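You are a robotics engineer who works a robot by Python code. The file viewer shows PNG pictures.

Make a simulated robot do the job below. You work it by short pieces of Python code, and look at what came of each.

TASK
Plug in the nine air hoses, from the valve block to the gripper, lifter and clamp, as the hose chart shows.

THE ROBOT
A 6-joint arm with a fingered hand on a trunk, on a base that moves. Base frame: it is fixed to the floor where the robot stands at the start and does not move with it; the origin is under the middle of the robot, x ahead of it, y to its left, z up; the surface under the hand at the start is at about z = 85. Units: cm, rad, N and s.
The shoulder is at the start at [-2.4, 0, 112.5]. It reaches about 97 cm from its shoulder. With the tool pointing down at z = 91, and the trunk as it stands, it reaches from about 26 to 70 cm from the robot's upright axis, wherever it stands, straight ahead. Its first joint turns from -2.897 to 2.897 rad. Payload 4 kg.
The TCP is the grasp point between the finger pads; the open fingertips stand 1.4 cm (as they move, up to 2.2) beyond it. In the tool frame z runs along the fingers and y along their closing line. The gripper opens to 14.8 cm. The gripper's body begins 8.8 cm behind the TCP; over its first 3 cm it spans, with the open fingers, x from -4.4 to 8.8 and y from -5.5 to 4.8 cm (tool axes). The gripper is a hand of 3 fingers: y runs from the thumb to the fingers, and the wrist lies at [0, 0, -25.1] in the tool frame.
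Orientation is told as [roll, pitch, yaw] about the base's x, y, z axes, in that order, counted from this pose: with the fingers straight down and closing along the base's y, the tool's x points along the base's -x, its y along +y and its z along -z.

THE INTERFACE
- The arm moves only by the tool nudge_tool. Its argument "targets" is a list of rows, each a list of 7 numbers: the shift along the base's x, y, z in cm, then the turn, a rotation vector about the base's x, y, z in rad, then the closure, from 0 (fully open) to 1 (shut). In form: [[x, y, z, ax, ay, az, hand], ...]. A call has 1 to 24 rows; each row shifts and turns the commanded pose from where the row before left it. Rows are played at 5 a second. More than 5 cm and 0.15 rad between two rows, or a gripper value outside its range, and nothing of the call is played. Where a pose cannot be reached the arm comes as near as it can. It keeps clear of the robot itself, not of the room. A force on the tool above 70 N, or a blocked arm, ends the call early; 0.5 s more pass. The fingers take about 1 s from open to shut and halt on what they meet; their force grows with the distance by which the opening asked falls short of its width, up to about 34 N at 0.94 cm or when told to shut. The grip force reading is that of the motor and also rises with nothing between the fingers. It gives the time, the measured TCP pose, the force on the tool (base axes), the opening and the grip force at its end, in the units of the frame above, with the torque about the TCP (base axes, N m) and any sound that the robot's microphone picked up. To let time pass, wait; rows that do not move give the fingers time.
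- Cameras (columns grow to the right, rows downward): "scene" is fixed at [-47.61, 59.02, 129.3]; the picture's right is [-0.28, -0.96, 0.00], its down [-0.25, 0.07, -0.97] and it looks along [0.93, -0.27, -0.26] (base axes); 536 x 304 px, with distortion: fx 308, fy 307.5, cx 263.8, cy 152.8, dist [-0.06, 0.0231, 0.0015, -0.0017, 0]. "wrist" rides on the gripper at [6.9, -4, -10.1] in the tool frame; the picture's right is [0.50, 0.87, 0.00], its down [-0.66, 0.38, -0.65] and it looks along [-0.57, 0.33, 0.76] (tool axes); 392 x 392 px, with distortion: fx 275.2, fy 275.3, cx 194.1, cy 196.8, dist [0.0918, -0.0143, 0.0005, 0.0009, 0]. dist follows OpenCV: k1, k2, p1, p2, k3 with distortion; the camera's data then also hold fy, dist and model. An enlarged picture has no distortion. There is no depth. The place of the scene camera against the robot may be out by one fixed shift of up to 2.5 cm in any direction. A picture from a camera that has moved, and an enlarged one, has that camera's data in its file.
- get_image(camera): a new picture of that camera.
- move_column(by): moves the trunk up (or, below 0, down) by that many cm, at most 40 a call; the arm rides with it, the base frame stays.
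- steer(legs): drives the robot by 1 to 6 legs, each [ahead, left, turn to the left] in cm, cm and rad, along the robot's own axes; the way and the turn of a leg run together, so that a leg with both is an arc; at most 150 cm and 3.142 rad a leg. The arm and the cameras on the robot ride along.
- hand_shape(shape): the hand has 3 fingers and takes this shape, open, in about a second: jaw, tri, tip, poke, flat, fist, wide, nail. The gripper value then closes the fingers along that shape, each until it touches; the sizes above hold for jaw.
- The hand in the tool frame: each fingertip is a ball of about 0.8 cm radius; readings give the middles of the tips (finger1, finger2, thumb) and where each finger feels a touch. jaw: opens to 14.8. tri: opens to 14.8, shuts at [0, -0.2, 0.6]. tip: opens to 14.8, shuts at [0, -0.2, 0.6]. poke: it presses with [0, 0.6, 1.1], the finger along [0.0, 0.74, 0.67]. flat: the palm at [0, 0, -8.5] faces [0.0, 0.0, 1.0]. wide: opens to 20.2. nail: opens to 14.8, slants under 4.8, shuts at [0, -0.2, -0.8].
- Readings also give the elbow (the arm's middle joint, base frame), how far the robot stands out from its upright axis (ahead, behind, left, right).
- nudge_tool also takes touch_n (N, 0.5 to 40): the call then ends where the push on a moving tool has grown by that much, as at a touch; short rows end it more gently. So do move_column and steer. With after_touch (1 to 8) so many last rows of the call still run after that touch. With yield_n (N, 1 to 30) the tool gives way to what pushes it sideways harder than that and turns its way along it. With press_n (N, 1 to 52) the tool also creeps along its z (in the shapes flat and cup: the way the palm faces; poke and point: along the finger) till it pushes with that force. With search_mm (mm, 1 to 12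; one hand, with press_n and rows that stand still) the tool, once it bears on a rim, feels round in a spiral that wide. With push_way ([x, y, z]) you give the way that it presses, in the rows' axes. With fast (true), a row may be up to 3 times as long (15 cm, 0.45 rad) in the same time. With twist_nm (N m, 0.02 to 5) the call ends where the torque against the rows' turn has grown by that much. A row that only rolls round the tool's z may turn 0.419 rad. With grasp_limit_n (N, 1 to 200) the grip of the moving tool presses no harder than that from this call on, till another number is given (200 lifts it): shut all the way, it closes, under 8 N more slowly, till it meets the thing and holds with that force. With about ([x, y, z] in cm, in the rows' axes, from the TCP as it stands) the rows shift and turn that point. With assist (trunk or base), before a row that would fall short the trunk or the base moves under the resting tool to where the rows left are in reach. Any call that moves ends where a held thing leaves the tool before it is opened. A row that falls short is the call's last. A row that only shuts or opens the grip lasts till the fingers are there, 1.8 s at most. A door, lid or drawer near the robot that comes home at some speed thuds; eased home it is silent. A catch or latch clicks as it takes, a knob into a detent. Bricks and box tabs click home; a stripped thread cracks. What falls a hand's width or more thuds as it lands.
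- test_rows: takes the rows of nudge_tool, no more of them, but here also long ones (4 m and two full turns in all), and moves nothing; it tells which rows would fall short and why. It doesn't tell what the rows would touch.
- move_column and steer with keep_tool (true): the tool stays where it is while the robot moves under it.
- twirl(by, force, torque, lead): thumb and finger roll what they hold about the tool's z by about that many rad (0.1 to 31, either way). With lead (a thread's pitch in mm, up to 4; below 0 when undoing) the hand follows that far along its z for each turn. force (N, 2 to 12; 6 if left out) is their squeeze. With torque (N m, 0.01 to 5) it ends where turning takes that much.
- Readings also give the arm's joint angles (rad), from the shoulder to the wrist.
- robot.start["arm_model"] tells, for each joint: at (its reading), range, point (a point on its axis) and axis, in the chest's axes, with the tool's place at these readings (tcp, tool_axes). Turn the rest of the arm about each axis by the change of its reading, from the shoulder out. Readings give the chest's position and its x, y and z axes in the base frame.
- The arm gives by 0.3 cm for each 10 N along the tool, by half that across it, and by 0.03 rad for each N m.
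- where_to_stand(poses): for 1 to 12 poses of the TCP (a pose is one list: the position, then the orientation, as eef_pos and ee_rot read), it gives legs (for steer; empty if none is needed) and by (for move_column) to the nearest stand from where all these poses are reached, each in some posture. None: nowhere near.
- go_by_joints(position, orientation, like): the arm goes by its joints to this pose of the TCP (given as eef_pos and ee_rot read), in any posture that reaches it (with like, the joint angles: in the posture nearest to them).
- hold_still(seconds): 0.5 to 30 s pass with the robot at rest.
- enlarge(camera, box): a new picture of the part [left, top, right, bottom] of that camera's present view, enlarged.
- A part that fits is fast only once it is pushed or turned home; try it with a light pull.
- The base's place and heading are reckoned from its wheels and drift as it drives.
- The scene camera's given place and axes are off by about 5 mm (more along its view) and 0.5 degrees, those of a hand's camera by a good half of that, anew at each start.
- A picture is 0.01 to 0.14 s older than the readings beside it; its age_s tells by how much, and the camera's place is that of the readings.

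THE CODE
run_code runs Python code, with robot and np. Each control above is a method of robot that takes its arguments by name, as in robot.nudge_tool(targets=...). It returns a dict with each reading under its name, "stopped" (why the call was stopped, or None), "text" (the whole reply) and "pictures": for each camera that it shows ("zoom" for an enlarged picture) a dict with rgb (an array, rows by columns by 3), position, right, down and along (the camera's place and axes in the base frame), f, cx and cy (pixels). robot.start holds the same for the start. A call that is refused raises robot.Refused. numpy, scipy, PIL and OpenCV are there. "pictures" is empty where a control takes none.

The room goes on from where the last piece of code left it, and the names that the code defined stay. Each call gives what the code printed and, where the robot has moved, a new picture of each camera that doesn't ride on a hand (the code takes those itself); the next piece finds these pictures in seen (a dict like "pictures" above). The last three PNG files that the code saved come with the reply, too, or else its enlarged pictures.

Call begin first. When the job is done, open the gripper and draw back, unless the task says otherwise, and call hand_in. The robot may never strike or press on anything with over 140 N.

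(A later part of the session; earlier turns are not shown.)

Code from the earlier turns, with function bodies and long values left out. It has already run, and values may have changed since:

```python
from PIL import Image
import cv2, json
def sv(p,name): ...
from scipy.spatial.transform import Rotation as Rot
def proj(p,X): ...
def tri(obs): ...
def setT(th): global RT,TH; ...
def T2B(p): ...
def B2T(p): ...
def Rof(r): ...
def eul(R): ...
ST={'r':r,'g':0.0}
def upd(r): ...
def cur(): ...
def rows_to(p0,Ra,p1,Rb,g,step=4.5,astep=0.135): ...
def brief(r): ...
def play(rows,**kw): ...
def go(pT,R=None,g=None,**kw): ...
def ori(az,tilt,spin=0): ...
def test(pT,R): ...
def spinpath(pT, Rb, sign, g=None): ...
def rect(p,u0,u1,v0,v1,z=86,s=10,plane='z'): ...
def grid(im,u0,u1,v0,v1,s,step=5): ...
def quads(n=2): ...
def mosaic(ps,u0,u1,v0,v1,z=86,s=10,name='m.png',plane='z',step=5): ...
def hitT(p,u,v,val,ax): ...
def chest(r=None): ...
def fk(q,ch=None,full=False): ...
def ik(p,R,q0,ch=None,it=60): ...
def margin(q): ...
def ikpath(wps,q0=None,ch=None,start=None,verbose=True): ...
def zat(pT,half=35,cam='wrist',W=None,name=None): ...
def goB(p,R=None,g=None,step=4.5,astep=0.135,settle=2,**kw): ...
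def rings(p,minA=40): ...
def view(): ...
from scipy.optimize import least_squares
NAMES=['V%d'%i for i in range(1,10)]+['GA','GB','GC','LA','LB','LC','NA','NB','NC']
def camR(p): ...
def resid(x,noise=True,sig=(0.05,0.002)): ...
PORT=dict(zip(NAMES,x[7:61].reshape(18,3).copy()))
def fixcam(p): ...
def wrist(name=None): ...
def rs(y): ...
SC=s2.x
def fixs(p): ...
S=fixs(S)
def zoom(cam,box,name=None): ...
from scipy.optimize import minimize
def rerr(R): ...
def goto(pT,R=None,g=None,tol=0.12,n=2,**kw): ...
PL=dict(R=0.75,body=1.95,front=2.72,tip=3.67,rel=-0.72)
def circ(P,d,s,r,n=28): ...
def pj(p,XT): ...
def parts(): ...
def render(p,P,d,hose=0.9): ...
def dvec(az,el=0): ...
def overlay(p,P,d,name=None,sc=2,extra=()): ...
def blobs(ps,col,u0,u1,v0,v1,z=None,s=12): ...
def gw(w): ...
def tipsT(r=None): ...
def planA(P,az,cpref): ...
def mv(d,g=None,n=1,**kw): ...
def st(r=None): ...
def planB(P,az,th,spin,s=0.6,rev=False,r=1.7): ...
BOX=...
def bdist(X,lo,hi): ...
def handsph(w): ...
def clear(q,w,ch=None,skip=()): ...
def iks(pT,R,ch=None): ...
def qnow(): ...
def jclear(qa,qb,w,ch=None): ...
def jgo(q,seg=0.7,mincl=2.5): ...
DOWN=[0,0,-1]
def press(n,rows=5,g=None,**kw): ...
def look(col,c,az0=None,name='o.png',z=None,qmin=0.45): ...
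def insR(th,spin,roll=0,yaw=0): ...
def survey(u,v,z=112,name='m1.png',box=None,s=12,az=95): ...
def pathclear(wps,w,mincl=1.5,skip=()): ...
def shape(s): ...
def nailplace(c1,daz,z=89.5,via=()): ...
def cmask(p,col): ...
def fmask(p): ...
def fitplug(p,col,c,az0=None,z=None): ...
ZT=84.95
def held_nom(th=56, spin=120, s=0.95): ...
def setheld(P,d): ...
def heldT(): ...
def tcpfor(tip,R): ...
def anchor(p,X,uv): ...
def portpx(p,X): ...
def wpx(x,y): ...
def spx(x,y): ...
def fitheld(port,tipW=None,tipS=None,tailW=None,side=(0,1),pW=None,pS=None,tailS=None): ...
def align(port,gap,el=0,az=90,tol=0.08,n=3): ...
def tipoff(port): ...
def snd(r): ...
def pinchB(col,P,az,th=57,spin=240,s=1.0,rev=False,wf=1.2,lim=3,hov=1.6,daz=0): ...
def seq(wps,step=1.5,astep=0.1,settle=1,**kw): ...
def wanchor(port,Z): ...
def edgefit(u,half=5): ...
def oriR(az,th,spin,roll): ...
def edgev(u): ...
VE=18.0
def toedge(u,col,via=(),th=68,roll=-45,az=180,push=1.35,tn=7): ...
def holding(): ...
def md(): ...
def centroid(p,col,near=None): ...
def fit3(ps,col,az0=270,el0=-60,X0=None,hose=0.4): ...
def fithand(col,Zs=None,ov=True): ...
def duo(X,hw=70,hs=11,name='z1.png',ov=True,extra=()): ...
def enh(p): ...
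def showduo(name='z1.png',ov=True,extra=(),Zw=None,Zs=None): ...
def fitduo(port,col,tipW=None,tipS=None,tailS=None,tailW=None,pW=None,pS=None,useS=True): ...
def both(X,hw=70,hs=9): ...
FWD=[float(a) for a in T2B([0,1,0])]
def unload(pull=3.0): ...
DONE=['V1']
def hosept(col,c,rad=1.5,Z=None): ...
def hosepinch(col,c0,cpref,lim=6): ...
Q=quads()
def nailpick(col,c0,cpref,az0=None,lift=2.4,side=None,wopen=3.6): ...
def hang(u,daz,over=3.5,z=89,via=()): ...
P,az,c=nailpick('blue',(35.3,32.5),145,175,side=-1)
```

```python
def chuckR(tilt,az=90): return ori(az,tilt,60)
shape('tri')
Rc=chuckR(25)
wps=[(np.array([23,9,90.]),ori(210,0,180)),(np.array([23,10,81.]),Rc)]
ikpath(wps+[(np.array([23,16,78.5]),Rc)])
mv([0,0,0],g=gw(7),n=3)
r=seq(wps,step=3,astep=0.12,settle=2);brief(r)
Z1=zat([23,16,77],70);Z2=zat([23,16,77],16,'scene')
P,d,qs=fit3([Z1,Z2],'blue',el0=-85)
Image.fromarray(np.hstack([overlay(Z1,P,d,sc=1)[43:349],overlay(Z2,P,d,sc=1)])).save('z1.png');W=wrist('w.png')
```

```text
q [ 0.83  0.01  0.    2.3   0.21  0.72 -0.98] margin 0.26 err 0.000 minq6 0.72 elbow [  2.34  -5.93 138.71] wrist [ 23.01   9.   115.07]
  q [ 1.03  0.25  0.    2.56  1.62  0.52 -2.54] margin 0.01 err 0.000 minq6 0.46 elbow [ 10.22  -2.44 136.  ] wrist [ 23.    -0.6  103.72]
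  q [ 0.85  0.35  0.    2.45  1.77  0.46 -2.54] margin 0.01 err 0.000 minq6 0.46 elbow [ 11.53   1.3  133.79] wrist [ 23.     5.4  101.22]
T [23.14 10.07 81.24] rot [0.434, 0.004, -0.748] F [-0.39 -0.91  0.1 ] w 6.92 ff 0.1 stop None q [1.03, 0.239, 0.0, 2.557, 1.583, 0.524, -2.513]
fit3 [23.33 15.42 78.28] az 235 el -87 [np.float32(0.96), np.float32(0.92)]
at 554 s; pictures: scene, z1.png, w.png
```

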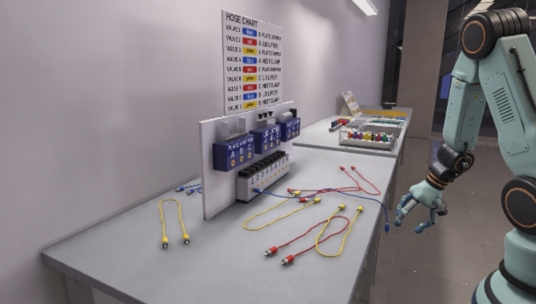

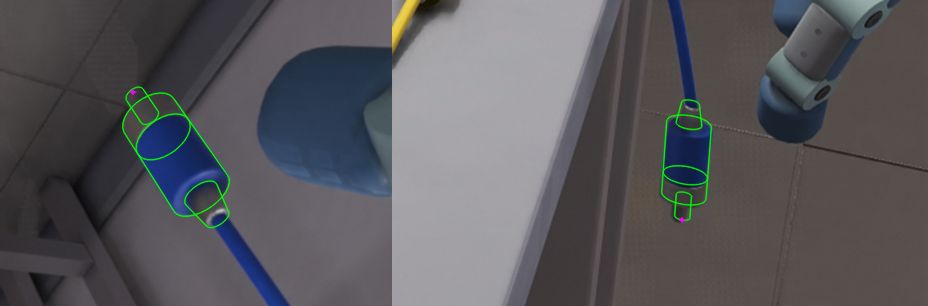

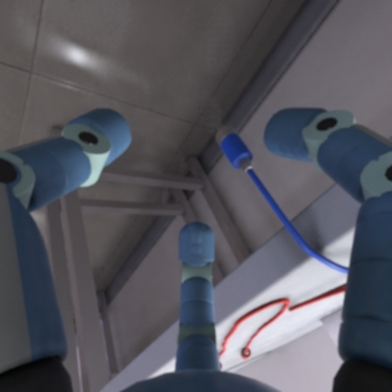

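```python
def chuck(col,P,d,tilt=22,s=0.95,w=3.4,az=90,lim=14):
    Rc=chuckR(tilt,az);zt=B2T(Rc[:,2]);G=P+d*s;X=G-0.58*zt;out=-dvec(az)
    r=goto(X+out*3.5+[0,0,0.3],Rc,g=gw(w+0.6),tol=0.2);mv([0,0,0],n=2)
    Z1=zat(G,66);Z2=zat(G,14,'scene');P,d,qs=fit3([Z1,Z2],col,az0=np.degrees(np.arctan2(d[1],d[0])),el0=max(-88,np.degrees(np.arcsin(d[2]))),X0=P+d)
    ims=[overlay(Z1,P,d,sc=1)[43:349]];G=P+d*s;X=G-0.58*zt
    r=go(X,Rc,g=gw(w),step=0.6,touch_n=2.5)
    if not r['stopped']: r=goto(X,Rc,tol=0.15,n=1)
    st();ims.append(overlay(zat(G,66),P,d,sc=1)[43:349]);ims.append(overlay(zat(G,14,'scene'),P,d,sc=1)[:,100:436])
    setheld(P,d)
    r=mv([0,0,0],g=1.0,n=8,grasp_limit_n=5);r=mv(out*0.5,n=4,grasp_limit_n=lim);st()
    ims.append(zat(B2T(cur()[0]),66)['rgb'][43:349]);ims.append(zat(B2T(cur()[0]),14,'scene')['rgb'][:,100:436])
    Image.fromarray(np.hstack(ims)).save('z1.png')
chuck('blue',P,d)
```

```text
fit3 [23.45 15.43 78.2 ] az 246 el -87 [np.float32(0.97), np.float32(0.91)]
T [23.21 15.29 77.81] F [-0.41  0.3   0.4 ] w 3.43 ff 0.1 tips [[2.13, 1.18, 0.61], [-2.09, 1.18, 0.44], [0.0, -2.51, 0.53]] touch None | None []
T [23.3  14.72 77.69] F [-0.48  0.51 -1.5 ] w 1.13 ff 14.3 tips [[1.17, 0.73, 0.48], [-1.29, 0.64, 0.53], [0.02, -0.89, 0.52]] touch [[0.75, 0.49, 0.49], [-0.83, 0.59, 0.36], [-0.04, -0.37, 0.7]] | None []
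at 564 s; pictures: scene, z1.png
```

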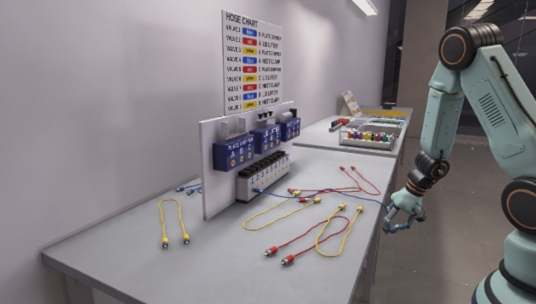

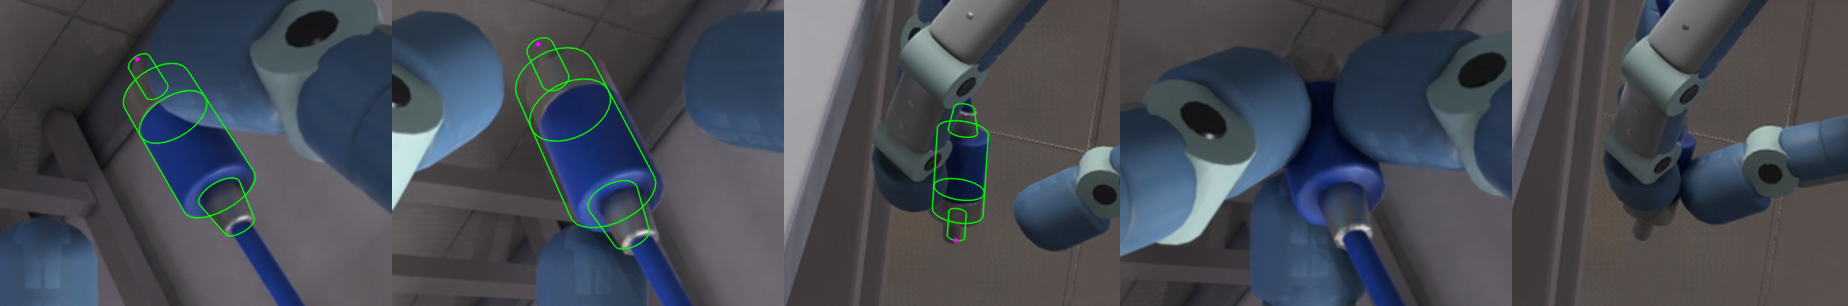

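```python
def setnom(ang=0.33,s=1.2):
    ST['hd']=np.array([0,-np.sin(ang),np.cos(ang)]);ST['hp']=np.array([0,0.35,0.55])-ST['hd']*s
def liftturn(u,v=32,z=99):
    X0=B2T(cur()[0])
    wps=[(np.array([X0[0],min(X0[1],13.5),88.]),chuckR(8)),(np.array([X0[0],19,96.]),ori(235,0,240)),(np.array([(X0[0]+u)/2,26,z]),ori(170,22,240)),(np.array([u,v,z]),ori(115,55,240))]
    pathclear(wps,1.5);r=seq(wps,step=2.5,astep=0.12);st()
    if not holding(): raise Exception('lost')
def side(du,dv=0):
    h=ST['r']['robot x, y, heading'][2];d=T2B([du,dv,0]);a=d[0]*np.cos(h)+d[1]*np.sin(h);l=-d[0]*np.sin(h)+d[1]*np.cos(h)
    r=upd(robot.steer(legs=[[float(a),float(l),0.]]));print('base',B2T([*r['robot x, y, heading'][:2],0]),r['robot x, y, heading'][2],r['stopped']);return r
def reloc(ps=None,verbose=True):
    ps=ps or quads(3);obs=[];M=np.array([PORT[n] for n in NAMES])
    for p in ps:
        for u,v,a,b in rings(p,60):
            X=hitT(p,u,v,PORT['V5'][1],1);d=np.linalg.norm(M-X,axis=1)
            if d.min()<1.7: obs.append((p,u,v,d.argmin()))
    c0=np.array([B2T(ps[0]['position'])[0],57,95])
    def tf(y,X): return (np.array(X)-c0)@Rot.from_euler('z',y[3]).as_matrix().T+c0+y[:3]
    def f(y): return np.r_[np.concatenate([pj(p,tf(y,M[j]))[0]-[u,v] for p,u,v,j in obs])/0.7,y[:2]/1.5,y[2]/0.15,y[3]/0.01]
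    s=least_squares(f,np.zeros(4),loss='soft_l1');y=s.x
    print('reloc n',len(obs),'shift',y[:3],'rot deg %.2f'%np.degrees(y[3]),'rms %.2f'%(0.7*np.sqrt(np.mean(s.fun[:-4]**2))))
    return y,tf,len(obs)
def applyloc(y,tf):
    global VE,S,SC,EDGE
    for n in NAMES: PORT[n]=tf(y,PORT[n])
    for k,(lo,hi) in list(BOX.items()):
        c=(np.array(lo)+hi)/2;dl=tf(y,c)-c;dl[2]=0
        if k in('wall','table'): dl=np.array([y[0],y[1],0])
        BOX[k]=(list(np.array(lo)+dl),list(np.array(hi)+dl))
    EDGE=[tf(y*[1,1,0,1],e) for e in EDGE];VE=edge_at(B2T([*ST['r']['robot x, y, heading'][:2],0])[0]+22)
    Rz=Rot.from_euler('z',y[3]).as_matrix();SFIX.append((y.copy(),tf))
def edge_at(u): a,b=EDGE;return a[1]+(b[1]-a[1])*(u-a[0])/(b[0]-a[0])
EDGE=[np.array([-40,18.0,ZT]),np.array([60,18.0,ZT])];SFIX=[]
def fixs(p):
    if p.get('fixed'): return p
    p=dict(p);C=camR(p)@Rot.from_rotvec(SC[3:]).as_matrix();pos=np.array(p['position'])+SC[:3]
    for y,tf in SFIX:
        pos=T2B(tf(y,B2T(pos)));C=Rot.from_euler('z',y[3]).as_matrix()@C
    p['position']=pos;p['right'],p['down'],p['along']=C.T;p['fixed']=True;return p
setnom()
liftturn(22,34,100)
r=side(-15);st()
S_now=robot.get_image(camera='scene')['pictures']['scene'];print(S_now['position'])
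R=insR(70,240,10);wps=[(np.array([4,44,103.]),R)];ikpath(wps+[(tcpfor(PORT['GB']-[0,1.8,0],R),R)]);pathclear(wps,1.5)
r=seq(wps,step=2.5,astep=0.1,settle=2);st()
y,tf,n=reloc();W=wrist('w.png')
```

```text
T [ 22.1   34.   100.09] F [-0.2   0.36 -0.4 ] w 1.12 ff 14.3 tips [[1.18, 0.69, 0.5], [-1.22, 0.77, 0.44], [0.02, -0.89, 0.52]] touch [[0.63, 0.58, 0.45], [-0.84, 0.58, 0.41], [-0.03, -0.26, 0.63]] | None []
base [-16.07 -11.62   0.  ] 0.826 None
T [  6.88  33.98 100.05] F [ 0.5   0.05 -0.1 ] w 1.12 ff 13.6 tips [[1.18, 0.69, 0.5], [-1.22, 0.77, 0.44], [0.02, -0.89, 0.52]] touch [[0.67, 0.67, 0.5], [-0.78, 0.61, 0.44], [0.06, -0.37, 0.55]] | None []
[-47.61  59.02 129.3 ]
  q [0.57 0.21 0.   2.09 2.2  0.8  0.83] margin 0.48 err 0.000 minq6 0.80 elbow [ -9.73   0.86 135.82] wrist [  5.49  20.44 111.44]
  q [0.4  0.34 0.   1.89 2.33 0.65 0.8 ] margin 0.48 err 0.000 minq6 0.65 elbow [ -9.79   5.38 133.2 ] wrist [  1.77  28.94 110.38]
T [  3.92  44.06 102.9 ] F [ 0.39  0.1  -0.3 ] w 1.12 ff 14.2 tips [[1.18, 0.69, 0.5], [-1.22, 0.77, 0.44], [0.02, -0.89, 0.52]] touch [[0.65, 0.53, 0.49], [-0.78, 0.59, 0.39], [0.02, -0.33, 0.54]] | None []
reloc n 5 shift [-0.01  0.14  0.21] rot deg 0.02 rms 0.15
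at 575 s; pictures: scene, w.png
```

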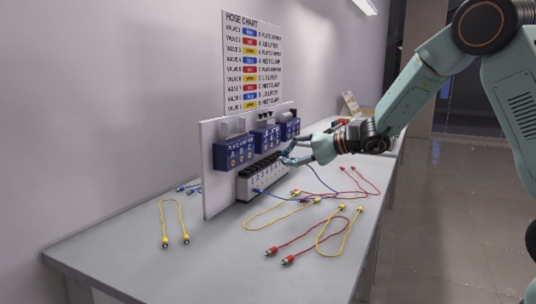

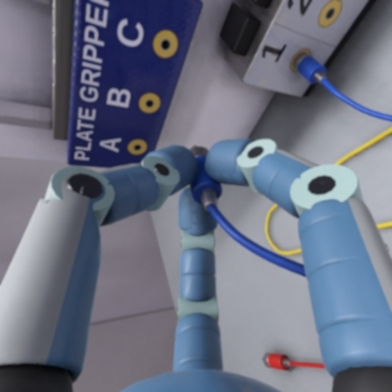

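```python
def approach(port,col,th=70,roll=10,gap=1.7,hs=11):
    R=insR(th,240,roll);wps=[(tcpfor(PORT[port]-[0,gap+3,-0.3],R),R),(tcpfor(PORT[port]-[0,gap,0],R),R)]
    print(pathclear(wps,1.5,mincl=0.8));r=seq(wps,step=2,astep=0.08,settle=2);st()
    if not holding(): raise Exception('lost')
    duo2(port,hs);fitduo(port,col)
def duo2(port,hs=11):
    W=wrist();P,d=heldT();X=(PORT[port]+P)/2
    u,v=proj(W,T2B(X))[0];h=80;ST['Zw']=zoom('wrist',[u-h,v-h+17,u+h,v+h+17])
    Sx=fixs(robot.start['pictures']['scene']);u,v=proj(Sx,T2B(X))[0];ST['Zs']=zoom('scene',[u-hs,v-hs,u+hs,v+hs])
approach('GB','blue')
```

```text
(2.63, 'G', 'tip')
T [  0.51  52.55 102.11] F [-0.11  0.18 -0.22] w 1.06 ff 14.8 tips [[1.12, 0.67, 0.51], [-1.22, 0.77, 0.44], [0.02, -0.89, 0.52]] touch [[0.68, 0.44, 0.53], [-0.79, 0.6, 0.48], [0.05, -0.34, 0.6]] | None []
tip-port [ 0.2  -1.84 -0.39] az 88.8 el -9.9 res [] offW [-0.06 -0.08 -0.08] s [1.11 0.9  1.36] dist [1.16 1.22 1.32] tool d [ 0.05 -0.19  0.98]
at 577 s; pictures: scene, z2.png
```

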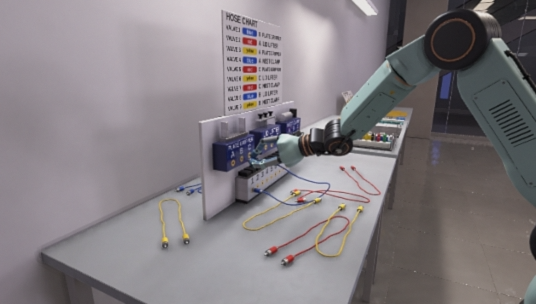

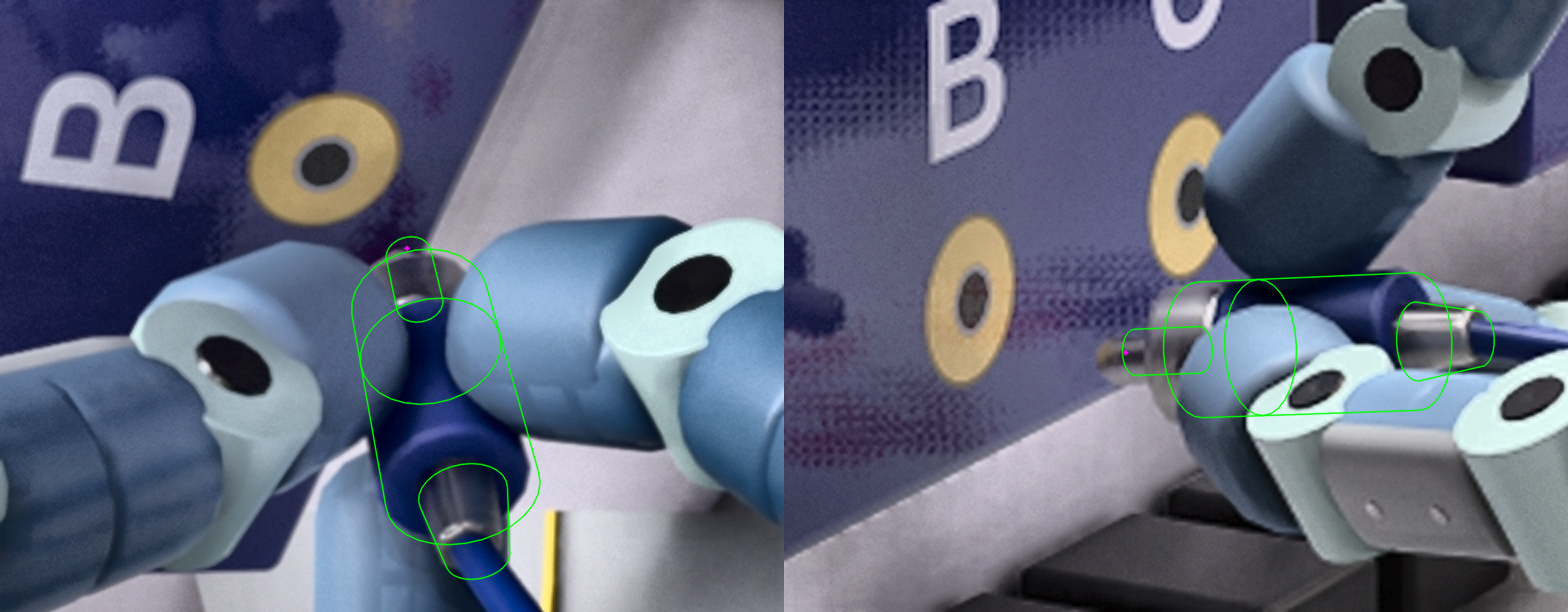

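```python
import inspect
def fitduo(port,col,tipW=None,tipS=None,tailS=None,tailW=None,pW=None,pS=None,wS=0.6,wW=1.0,show=True):
    X=PORT[port];Zw,Zs=ST['Zw'],ST['Zs']
    pW=wpx(*pW) if pW else portpx(Zw,X);pS=spx(*pS) if pS else portpx(Zs,X)
    if pW is not None: ST['offW']=anchor(Zw,X,pW)['position']-Zw['position']
    else: print('wrist: port not seen')
    if pS is not None: ST['offS']=anchor(Zs,X,pS)['position']-Zs['position']
    else: print('scene: port not seen')
    Aw=dict(Zw);Aw['position']=Zw['position']+ST['offW'];As=dict(Zs);As['position']=Zs['position']+ST.get('offS',0)
    ps=[Aw,As];P0,d0=heldT();tp=tipsT()+B2T(ST['offW'])
    Ws=[(1-2*cmask(p,col))*(1-fmask(p)) for p in ps];ar=[max(1,render(p,P0,d0,0.25).sum()) for p in ps]
    keep=cv2.dilate((render(As,P0,d0,0.25)>0.5).astype(np.uint8),np.ones((41,41),np.uint8));Ws[1]=np.where(keep>0,Ws[1],np.maximum(Ws[1],0))
    a=np.array([1.,0,0]);b=np.array([0,0,1.])
    def mk(y):
        d=d0+a*y[3]*.5+b*y[4]*.5;d/=np.linalg.norm(d);return P0+d0*1.2+y[:3]-d*1.2,d
    def dist(P,d): e=tp-P;return np.linalg.norm(e-np.outer(e@d,d),axis=1)
    def pts(P,d):
        o=[]
        if tipW: o+=list((pj(Aw,P+d*(PL['tip']-0.1))[0]-wpx(*tipW))/3)
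        if tailW: o+=list((pj(Aw,P+d*PL['rel'])[0]-wpx(*tailW))/3)
        if tipS: o+=list((pj(As,P+d*(PL['tip']-0.02))[0]-spx(*tipS))/1.5)
        if tailS: o+=list((pj(As,P+d*PL['rel'])[0]-spx(*tailS))/2.5)
        return np.array(o)
    def cost(y):
        P,d=mk(y);ds=dist(P,d)
        return sum(w*float((render(p,P,d,hose=0.25)*W).sum())/A for p,W,A,w in zip(ps,Ws,ar,(wW,wS)) if w>0)+0.004*(((ds[0]-ds[1])/0.15)**2+((ds.mean()-1.25)/0.2)**2+(pts(P,d)**2).sum())
    y=np.zeros(5)
    for sc in(0.3,0.12,0.04):
        s=minimize(cost,y,method='Nelder-Mead',options=dict(initial_simplex=np.vstack([y,y+sc*np.eye(5)]),xatol=0.005,fatol=3e-4,maxfev=300));y=s.x
    P,d=mk(y);setheld(P,d)
    print('tip-port',P+d*PL['tip']-X,'az %.1f el %.1f'%(np.degrees(np.arctan2(d[1],d[0])),np.degrees(np.arcsin(d[2]))),'res',pts(P,d),'offW',B2T(ST['offW']),'s',(tp-P)@d,'dist',dist(P,d),'tool d',ST['hd'])
    if show: showduo('z2.png',Zw=Aw,Zs=As)
fitduo('GB','blue',tipS=(1097,358),tailS=(1472,335),tailW=(467,545),wS=0,wW=1)
```

```text
tip-port [-0.14 -1.7  -0.41] az 93.1 el -10.0 res [ 0.91  0.25  1.1   0.42 -0.88  0.48] offW [-0.06 -0.08 -0.08] s [0.88 0.85 1.19] dist [1.29 1.1  1.35] tool d [-0.02 -0.17  0.98]
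at 577 s; pictures: z2.png
```

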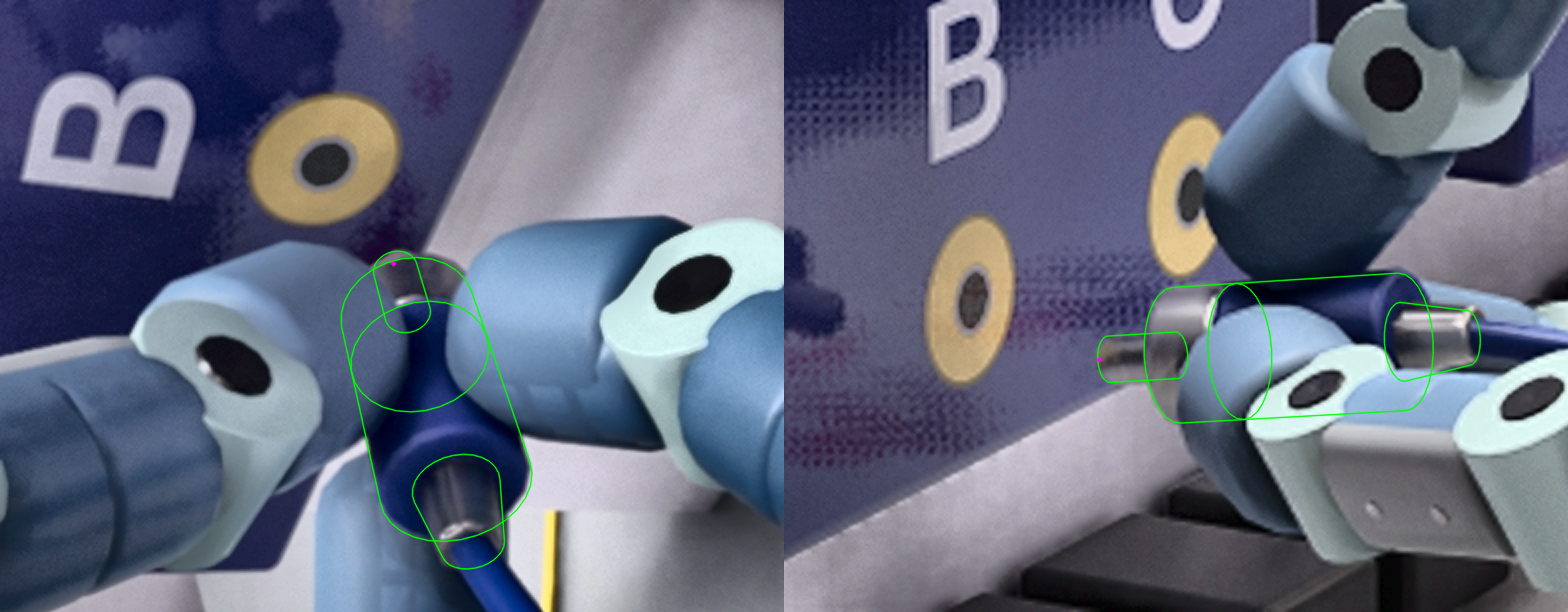

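```python
def zs(X,hs=9):
    Sx=fixs(robot.start['pictures']['scene']);u,v=proj(Sx,T2B(X))[0];return zoom('scene',[u-hs,v-hs,u+hs,v+hs])
def both(X,hw=70,hs=9): return np.hstack([enh(zat(X,hw))['rgb'][43:349],enh(zs(X,hs))['rgb'][:,80:456]])
def insert(port,el=-1.5,az=90,pmax=17):
    X=PORT[port]+[0,-1.3,0];r=align(port,0.45,el=el,az=az);ims=[both(X)];snap=False
    for k in range(10):
        e=tipoff(port);cor=[-e[0]*0.8,0,-e[2]*0.8] if e[1]<-0.05 else [0,0,0]
        r=play([list(T2B(np.array([0,0.22,0])+cor))+[0,0,0,ST['g']]]+[[0,0,0,0,0,0,ST['g']]]*3)
        F=B2T(r['mean force']);snap|=bool(snd(r))
        if F[1]<-4.5 or r['stopped'] or not holding(): break
    print('contact',tipoff(port),'F',F,snd(r))
    if holding():
        for pn in (10,14,14,pmax,pmax):
            if snap: break
            r=play([[0,0,0,0,0,0,1.0]]*8,press_n=pn,push_way=FWD,grasp_limit_n=22);snap|=any('snap' in s or 'click' in s for s in snd(r))
            print(pn,tipoff(port),'F',B2T(r['mean force']),'w',r['gripper_width'],snd(r),r['stopped'])
            if not holding() or (pn==10 and tipoff(port)[1]<0.22): break
    ims.append(both(X));Image.fromarray(np.hstack(ims)).save('z1.png');return snap
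def release(port,w=2.8,back=(0,-2.2,0.6),up=(0,-3,3)):
    F=unload(2.0);print('pull',F,tipoff(port))
    if F[1]<2: raise Exception('did not hold')
    r=mv([0,0.05,0],g=gw(w),n=5);st()
    r=mv(back,n=4,touch_n=5);r=mv(up,n=4,touch_n=5)
    Image.fromarray(both(PORT[port]+[0,-1.3,0],hw=80,hs=12)).save('z2.png');DONE.append(port)
if insert('GB'): release('GB')
```

```text
tip-port [-0.08 -0.38  0.06] [ 0.    1.   -0.02]
contact [ 0.01  0.28 -0.09] F [-0.75 -4.59  1.34] []
10 [-0.    0.44 -0.07] F [-0.83 -7.25  1.72] w 1.09 [] None
14 [-0.18  1.    0.02] F [ -0.5  -10.26   1.55] w 1.11 ['heard: snap'] None
pull [0.58 3.69 1.83] [-0.07  0.87 -0.09]
T [  0.54  54.87 102.05] F [-0.71 -0.12 -0.1 ] w 2.74 ff 0.2 tips [[1.99, 1.11, 0.63], [-1.96, 1.04, 0.61], [-0.01, -2.18, 0.57]] touch None | None []
at 596 s; pictures: scene, z1.png, z2.png
```

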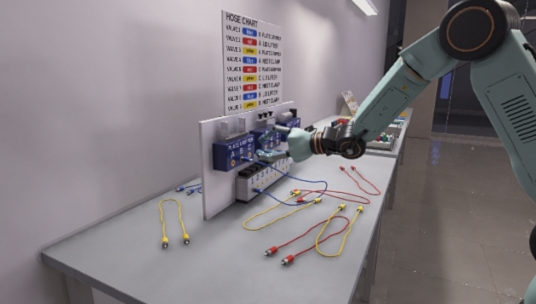

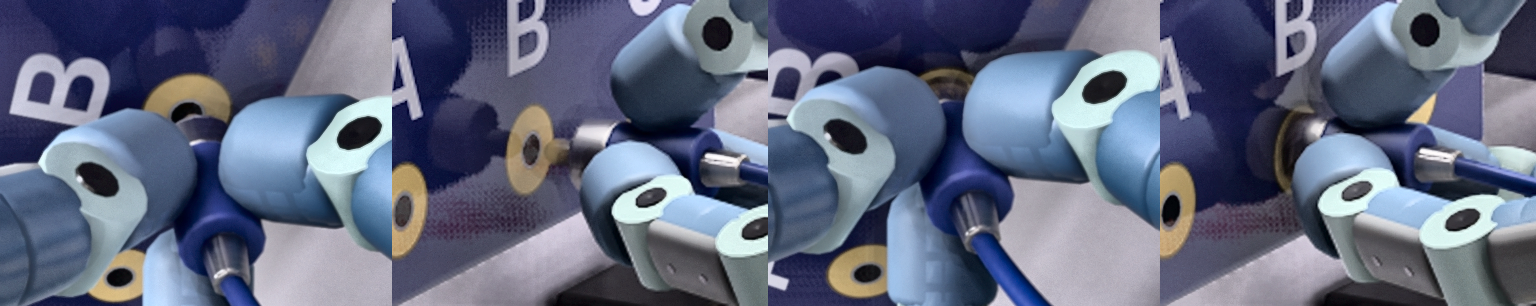

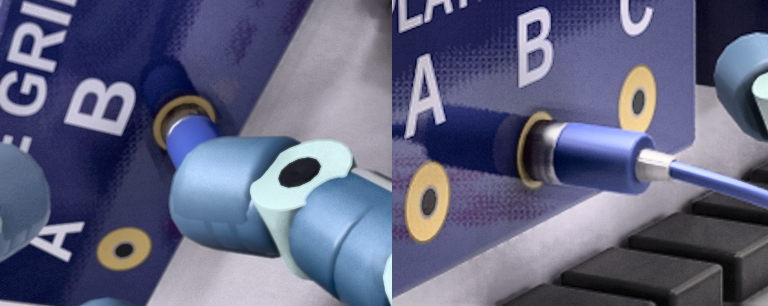

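```python
r=mv([0,-6,8],n=5,touch_n=5);st()
survey(12,36,z=120,box=(-25,50,12,62))
Z=zoom('scene',[200,120,400,270],'z2.png')
```

```text
T [  0.81  43.56 113.69] F [ 0.78  0.04 -0.2 ] w 2.74 ff 0.2 tips [[1.99, 1.11, 0.63], [-1.96, 1.04, 0.61], [-0.01, -2.18, 0.57]] touch None | None []
blue []
red [(19.52, 47.05), (13.02, 42.72)]
yellow [(17.96, 45.98), (14.29, 29.2), (15.35, 23.64)]
at 603 s; pictures: scene, m1.png, z2.png
```

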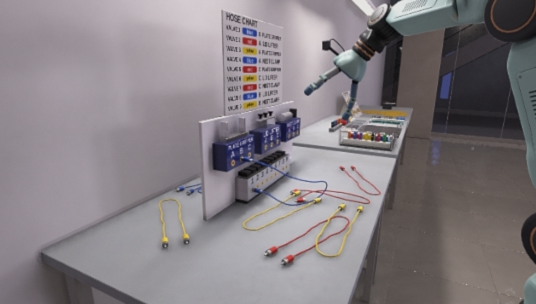

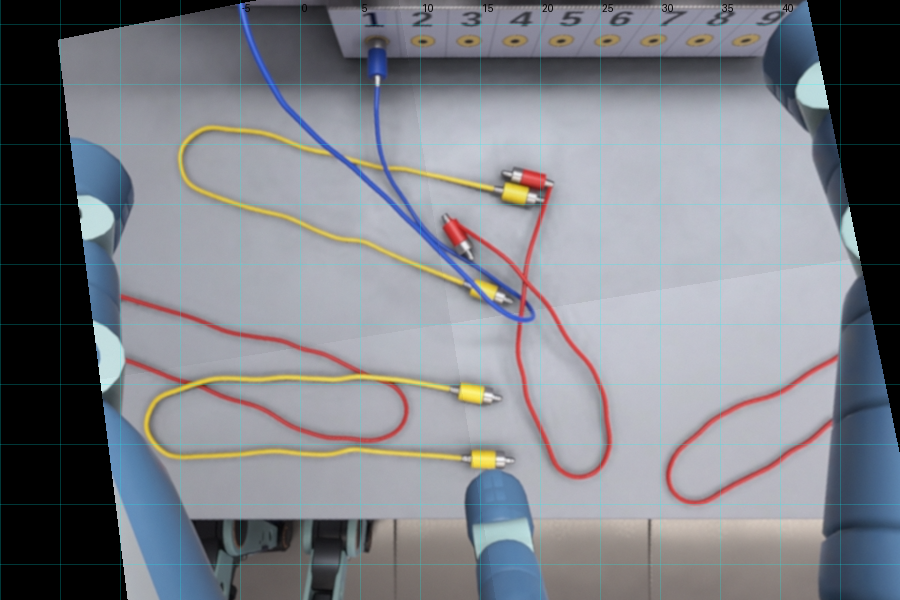

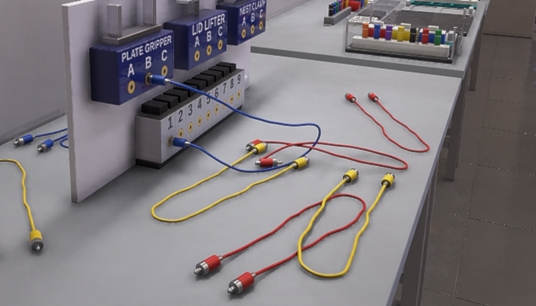

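```python
Z=zoom('scene',[270,170,350,220],'z2.png')
r=goto([22,32,106],ori(125,52,175),g=0,tol=1)
Z=zat([16,40,88],85,name='z1.png')
```

```text
at 605 s; pictures: scene, z2.png, z1.png
```

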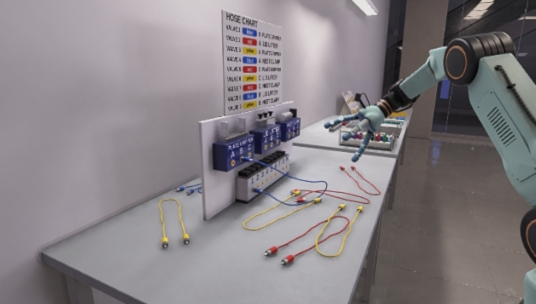

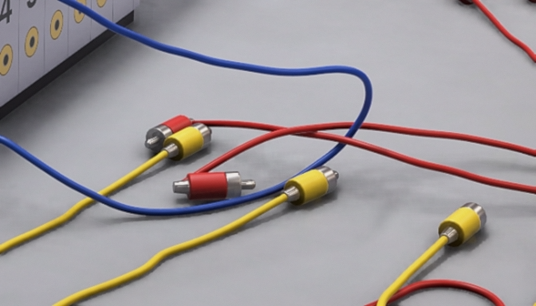

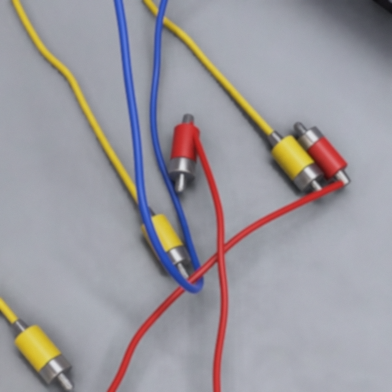

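```python
def drag(p0,path,c=150,pn=3.5,step=0.7,tilt=0,up=5):
    R=ori(c,0,180) if tilt==0 else tilt
    X=np.array([p0[0],p0[1],ZT+1.5]);pathclear([(X+[0,0,6],R),(X,R)],0.5)
    go(X+[0,0,6],R,g=gw(0.3),grasp_limit_n=5);goto(X+[0,0,1.3],R,tol=0.2)
    r=mv([0,0,-1.6],n=8,touch_n=2.5);print('tips z',tipsT()[:,2])
    rows=[];a=np.array(p0,float)
    for b in path:
        b=np.array(b,float);n=int(np.ceil(np.linalg.norm(b-a)/step));rows+=[list(T2B([*((b-a)/n),0]))+[0,0,0,ST['g']]]*n;a=b
    r=play(rows,press_n=pn,push_way=DOWN);st()
    if up: mv([0,0,up],n=3)
go([24,27,104],ori(150,15,180),g=gw(0.3))
drag((18.9,29.5),[(21,25),(27,21.5)])
survey(22,32,z=116,box=(-5,50,12,58),s=14)
```

```text
STOPPED stopped in row 7: the force on the tool changed by as much as was asked; the commanded pose now lies on the row's line, as far along as the tool got
tips z [85.96 86.08 85.87]
T [27.07 21.29 86.49] F [-1.44  1.39  5.5 ] w 0.59 ff 5.2 tips [[0.5, 0.31, 0.52], [-0.61, 0.28, 0.5], [-0.05, -1.12, 0.49]] touch [None, None, [0.0, -1.13, 1.41]] | None []
blue []
red [(17.46, 38.71), (16.9, 36.58)]
yellow [(16.9, 41.24), (14.29, 35.21), (14.41, 29.33), (15.43, 23.56)]
at 620 s; pictures: scene, m1.png
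```

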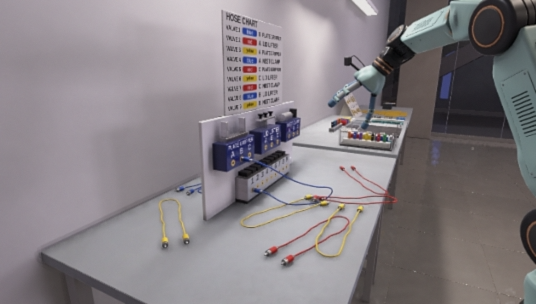

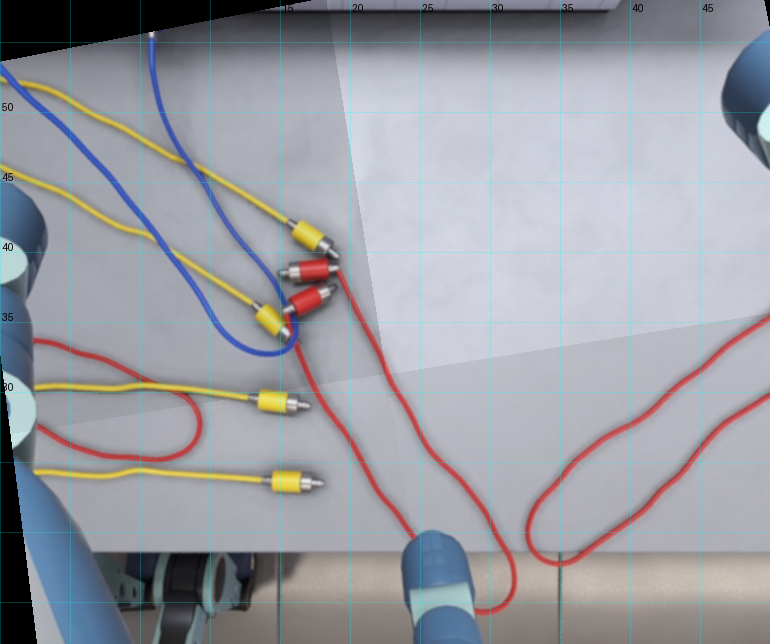

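```python
go([22,29,102],ori(150,15,180),g=gw(0.3))
drag((18.3,29.7),[(24,29.5),(31,32)])
survey(24,32,z=116,box=(-5,50,12,58),s=14)
```

```text
STOPPED stopped in row 8: the force on the tool changed by as much as was asked; the commanded pose now lies on the row's line, as far along as the tool got
tips z [86.03 86.04 86.08]
T [31.1  31.99 86.53] F [-2.28 -0.49  4.2 ] w 0.29 ff 0.1 tips [[0.86, 0.52, 0.61], [-0.8, 0.41, 0.6], [-0.04, -1.06, 0.66]] touch None | None []
blue []
red [(26.25, 40.67), (21.51, 38.16)]
yellow [(17.11, 41.66), (14.3, 29.43), (15.38, 23.65)]
at 635 s; pictures: scene, m1.png
```

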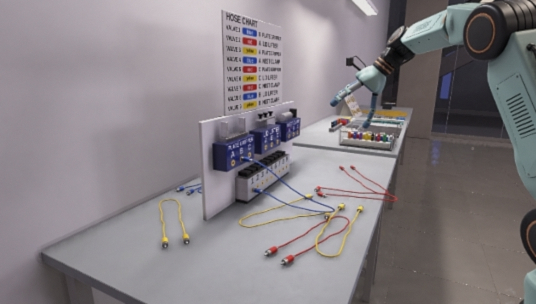

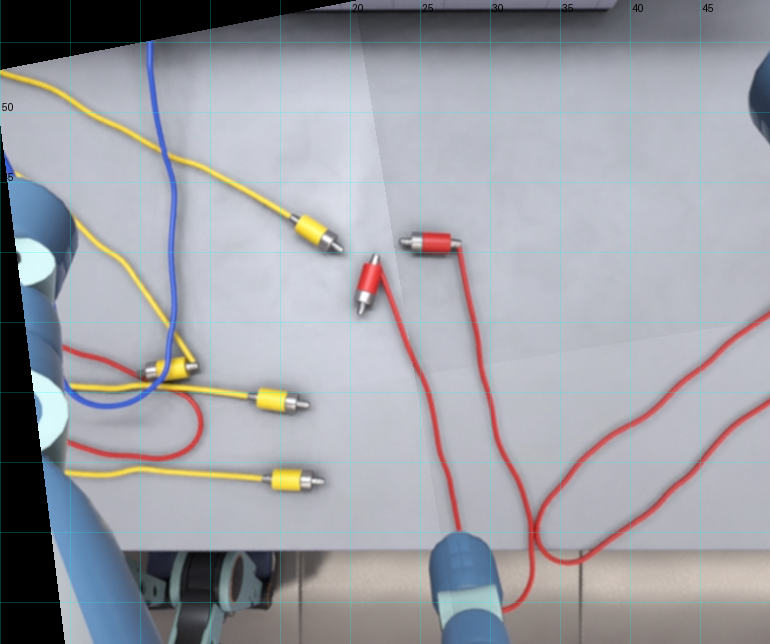

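```python
def basepos(): return B2T([*ST['r']['robot x, y, heading'][:2],0])[:2]
def base_to(u,v=-12,keep=False):
    b=basepos();h=ST['r']['robot x, y, heading'][2];d=T2B([u-b[0],v-b[1],0]);a=d[0]*np.cos(h)+d[1]*np.sin(h);l=-d[0]*np.sin(h)+d[1]*np.cos(h)
    if np.hypot(a,l)<1.5: return
    r=upd(robot.steer(legs=[[float(a),float(l),0.]],**({'keep_tool':True} if keep else {})));print('base',basepos(),r['robot x, y, heading'][2],r['stopped'])
def nailplace(c1,daz,z=89.5,via=()):
    c=ST['held']['c'];R=ori(c+daz,0,180);p0=B2T(cur()[0])
    pts=[np.array([v[0],v[1],z]) for v in via]+[np.array([c1[0],c1[1],z])]
    if len(pts)==1: pts=[(np.array([p0[0],p0[1],z])+pts[0])/2,pts[0]]
    wps=[(np.array([p0[0],p0[1],z]),cur()[1])]+[(p,ori(c+daz*(k+1)/len(pts),0,180)) for k,p in enumerate(pts)]+[(np.array([c1[0],c1[1],ZT+0.6]),R)]
    pathclear(wps,7,mincl=1);r=seq(wps,step=1.8,astep=0.1)
    if r['stopped'] or not holding(): st();raise Exception('lost on the way')
    r=mv([0,0,-0.9],n=5,touch_n=2)
    mv([0,0,0],g=gw(2.6),n=5);mv([0,0,0],g=gw(3.6),n=3);mv([0,0,3],n=3);r=mv([0,-2,5],g=gw(6),n=4)
    return r
r=go([2,32,118],ori(95,30,175))
base_to(18,-10)
go([27,38,104],ori(170,10,180))
P,az,c=nailpick('red',(26.2,40.7),210,180)
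nailplace((48,49.5),-40 if c>200 else 0)
survey(32,34,z=116,box=(0,62,12,58),s=12)
```

```text
base [ 18.26 -10.27] 0.831 None
plug red [26.81 40.31 85.68] az 177.1 q 0.80
STOPPED stopped in row 8: the force on the tool changed by as much as was asked; the commanded pose now lies on the row's line, as far along as the tool got
touch z [85.78 85.77 85.76] [None, [-1.67, 1.18, 0.03], None]
T [25.39 40.7  87.16] F [ 0.19 -0.5   0.3 ] w 1.9 ff 3.3 tips [[1.42, 0.74, -0.78], [-1.38, 0.76, -0.83], [-0.06, -1.92, -0.93]] touch [[1.4, 0.12, -0.83], [-1.16, 0.31, -0.84], [0.07, -1.38, -0.92]] | None []
STOPPED stopped in row 5: the force on the tool changed by as much as was asked; the commanded pose now lies on the row's line, as far along as the tool got
blue []
red [(47.66, 49.05), (54.47, 38.57), (18.99, 38.41), (57.47, 34.28)]
yellow [(16.61, 41.39), (13.8, 29.11), (14.86, 23.32)]
at 672 s; pictures: scene, z1.png, m1.png
```

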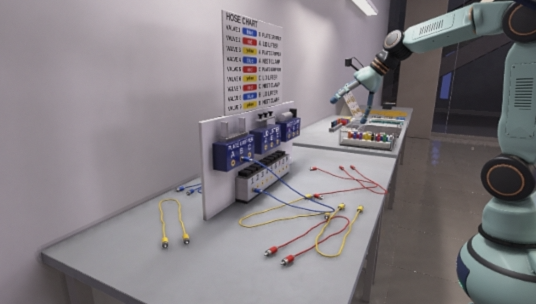

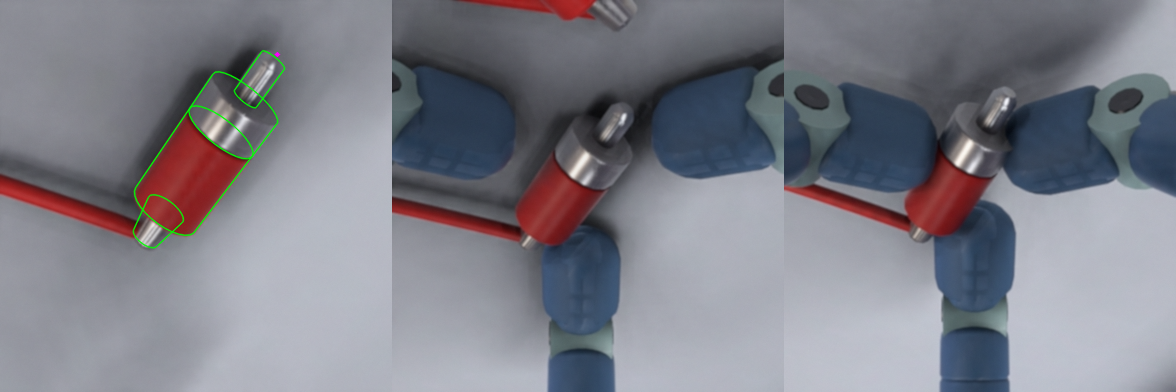

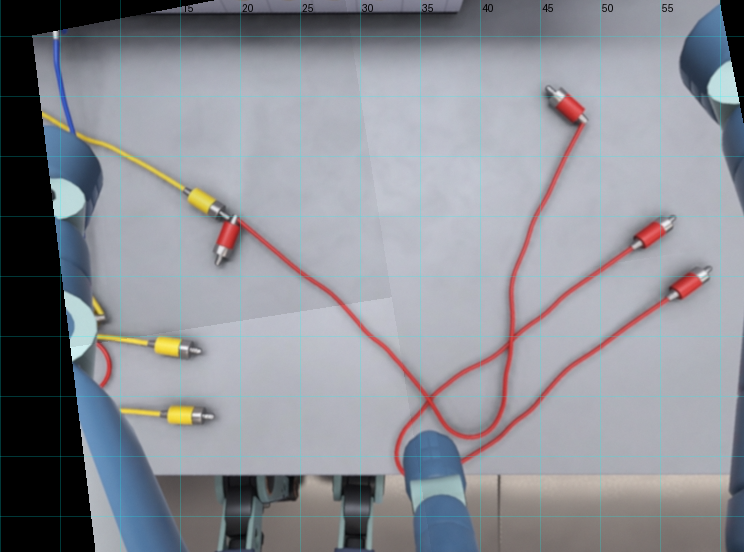

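```python
go([44,44,104],ori(180,5,180))
P,az,c=nailpick('red',(47.7,49),180,140);print(az,c)
def tiltR(R,az,deg): return Rot.from_rotvec(T2B(dvec(az-90))*np.radians(deg)).as_matrix()@R
R0_=cur()[1];c1=c+60
wps=[(np.array([46,47,100.]),R0_),(np.array([42,49,128.]),tiltR(ori(c1,0,180),65,40))]
ikpath(wps);print(pathclear(wps,3))
r=seq(wps,step=2.5,astep=0.1,settle=3);st()
Z=zoom('scene',[230,60,430,240],'z2.png')
```

```text
plug red [48.56 48.24 85.68] az 137.5 q 0.79
STOPPED stopped in row 8: the force on the tool changed by as much as was asked; the commanded pose now lies on the row's line, as far along as the tool got
touch z [85.85 85.88 85.85] [None, None, [0.02, -2.7, -0.03]]
T [47.82 49.53 87.09] F [ 0.14 -0.    0.1 ] w 1.8 ff 2.8 tips [[1.3, 0.77, -0.99], [-1.43, 0.8, -0.88], [-0.03, -1.89, -0.82]] touch [[1.26, 0.04, -0.87], [-0.95, 0.32, -0.89], [0.09, -1.34, -0.79]] | None []
137.5156710574014 167.5156710574014
  q [0.47 0.77 0.   0.65 0.08 1.56 0.29] margin 0.45 err 0.000 minq6 1.40 elbow [ 31.08  15.61 121.6 ] wrist [ 45.94  46.86 125.07]
  q [ 0.41  0.25  0.    0.9   0.04  1.12 -0.68] margin 0.45 err 0.000 minq6 1.12 elbow [ 23.41   4.04 135.01] wrist [ 35.2   34.4  147.21]
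(2.83, 'N', 'wrist')
T [ 41.84  48.84 128.04] F [0.13 0.16 0.  ] w 1.83 ff 3.2 tips [[1.3, 0.77, -0.99], [-1.43, 0.8, -0.88], [-0.03, -1.89, -0.82]] touch [[1.1, 0.08, -0.88], [-0.88, 0.3, -0.96], [0.08, -1.35, -0.78]] | None []
at 693 s; pictures: scene, z1.png, z2.png
```

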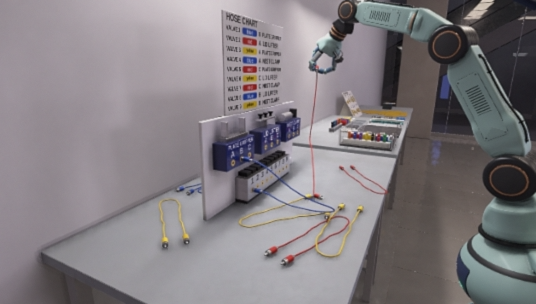

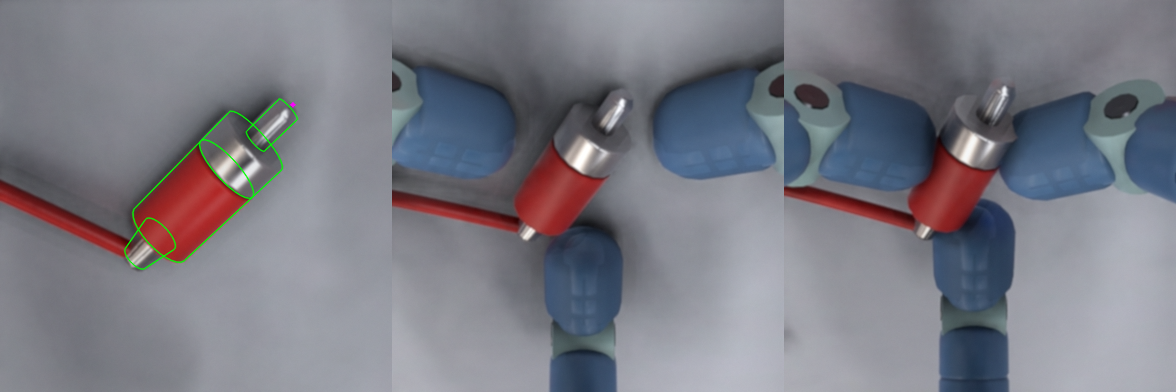

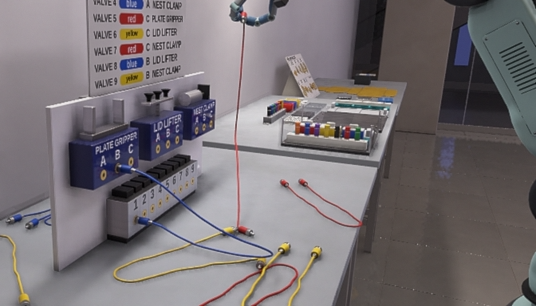

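```python
wps=[(np.array([44,49,106.]),tiltR(ori(c1,0,180),65,10))]
print(pathclear(wps,3));r=seq(wps,step=2.5,astep=0.1,settle=2);st()
ims=[zoom('scene',[250,110,410,230])['rgb'][:,60:476]]
c2=c+(265-az)
wps=[(np.array([36,32,100.]),ori((c1+c2)/2,0,180)),(np.array([29,20,90.]),ori(c2,0,180))];ikpath(wps)
print(pathclear(wps,3));r=seq(wps,step=2.5,astep=0.1,settle=2);st()
ims.append(zoom('scene',[250,110,410,230])['rgb'][:,60:476]);Image.fromarray(np.hstack(ims)).save('z2.png')
W=wrist('w.png')
```

```text
(4.04, 'N', 'pip')
T [ 44.2   48.9  105.81] F [ 0.01 -0.21  0.03] w 1.83 ff 3.1 tips [[1.3, 0.77, -0.99], [-1.43, 0.8, -0.88], [-0.03, -1.89, -0.82]] touch [[1.12, 0.14, -0.97], [-0.97, 0.34, -0.91], [0.14, -1.41, -0.82]] | None []
  q [ 0.41  0.18  0.    1.65  0.08  1.14 -1.33] margin 0.66 err 0.000 minq6 1.14 elbow [ 22.44   1.98 136.2 ] wrist [ 36.01  32.   125.07]
  q [ 0.34 -0.    0.    2.25  0.09  0.72 -1.88] margin 0.32 err 0.000 minq6 0.72 elbow [ 19.51  -3.76 138.62] wrist [ 29.01  20.   115.07]
(5.6, 'N', 'pip')
T [28.8  20.27 90.01] F [-0.26 -0.29 -0.59] w 1.72 ff 3.0 tips [[1.15, 0.81, -0.92], [-1.21, 0.88, -0.87], [0.06, -1.82, -0.75]] touch [[0.96, 0.06, -0.86], [-0.91, 0.41, -0.95], [0.15, -1.21, -0.87]] | None []
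at 700 s; pictures: scene, z2.png, w.png
```

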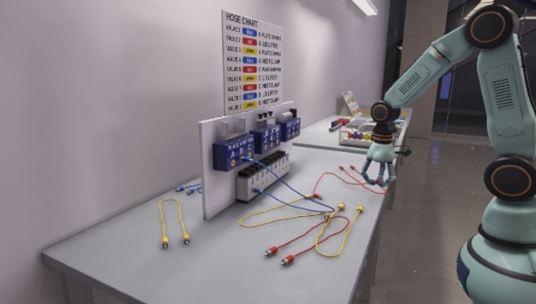

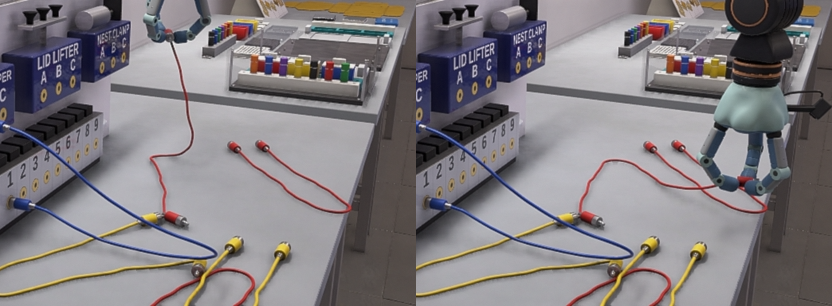

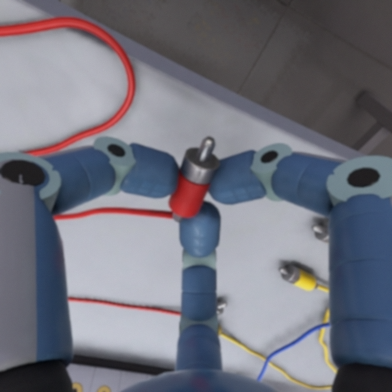

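```python
ST['held']['c']=c2
nailplace((27,29),-130,z=89)
survey(28,34,z=116,box=(0,62,12,58),s=12)
r=go([28,34,124],ori(95,45,200),g=gw(5))
base_to(-14,-11)
R=ori(90,60,240)
wps=[(np.array([-4.5,50,121.]),R),(np.array([-4.5,57,119.]),R)];ikpath(wps);print(pathclear(wps,5))
r=seq(wps[:1],step=3,settle=2);shape('tri');mv([0,0,0],g=gw(6),n=4)
J1=zat([-4.5,59.5,113],60,name='z1.png');JS=zs([-4.5,59.5,112],12);sv(JS,'z2.png')
```

```text
STOPPED stopped in row 5: the force on the tool changed by as much as was asked; the commanded pose now lies on the row's line, as far along as the tool got
blue []
red [(54.72, 38.51), (19.47, 38.27), (57.59, 34.15), (27.45, 26.52)]
yellow [(16.8, 41.36), (7.31, 31.22), (13.97, 29.09), (15.02, 23.31)]
base [-12.73 -11.52] 0.834 None
  q [ 0.23 -0.02  0.    1.66  0.68  0.34  2.42] margin 0.58 err 0.000 minq6 0.34 elbow [-12.13  -5.24 138.72] wrist [ -4.49  28.29 133.53]
  q [0.2  0.18 0.   1.45 0.57 0.33 2.54] margin 0.46 err 0.000 minq6 0.33 elbow [-10.91   1.43 136.13] wrist [ -4.49  35.29 131.54]
(2.51, 'G', 'tip')
at 726 s; pictures: scene, m1.png, z1.png, z2.png
```

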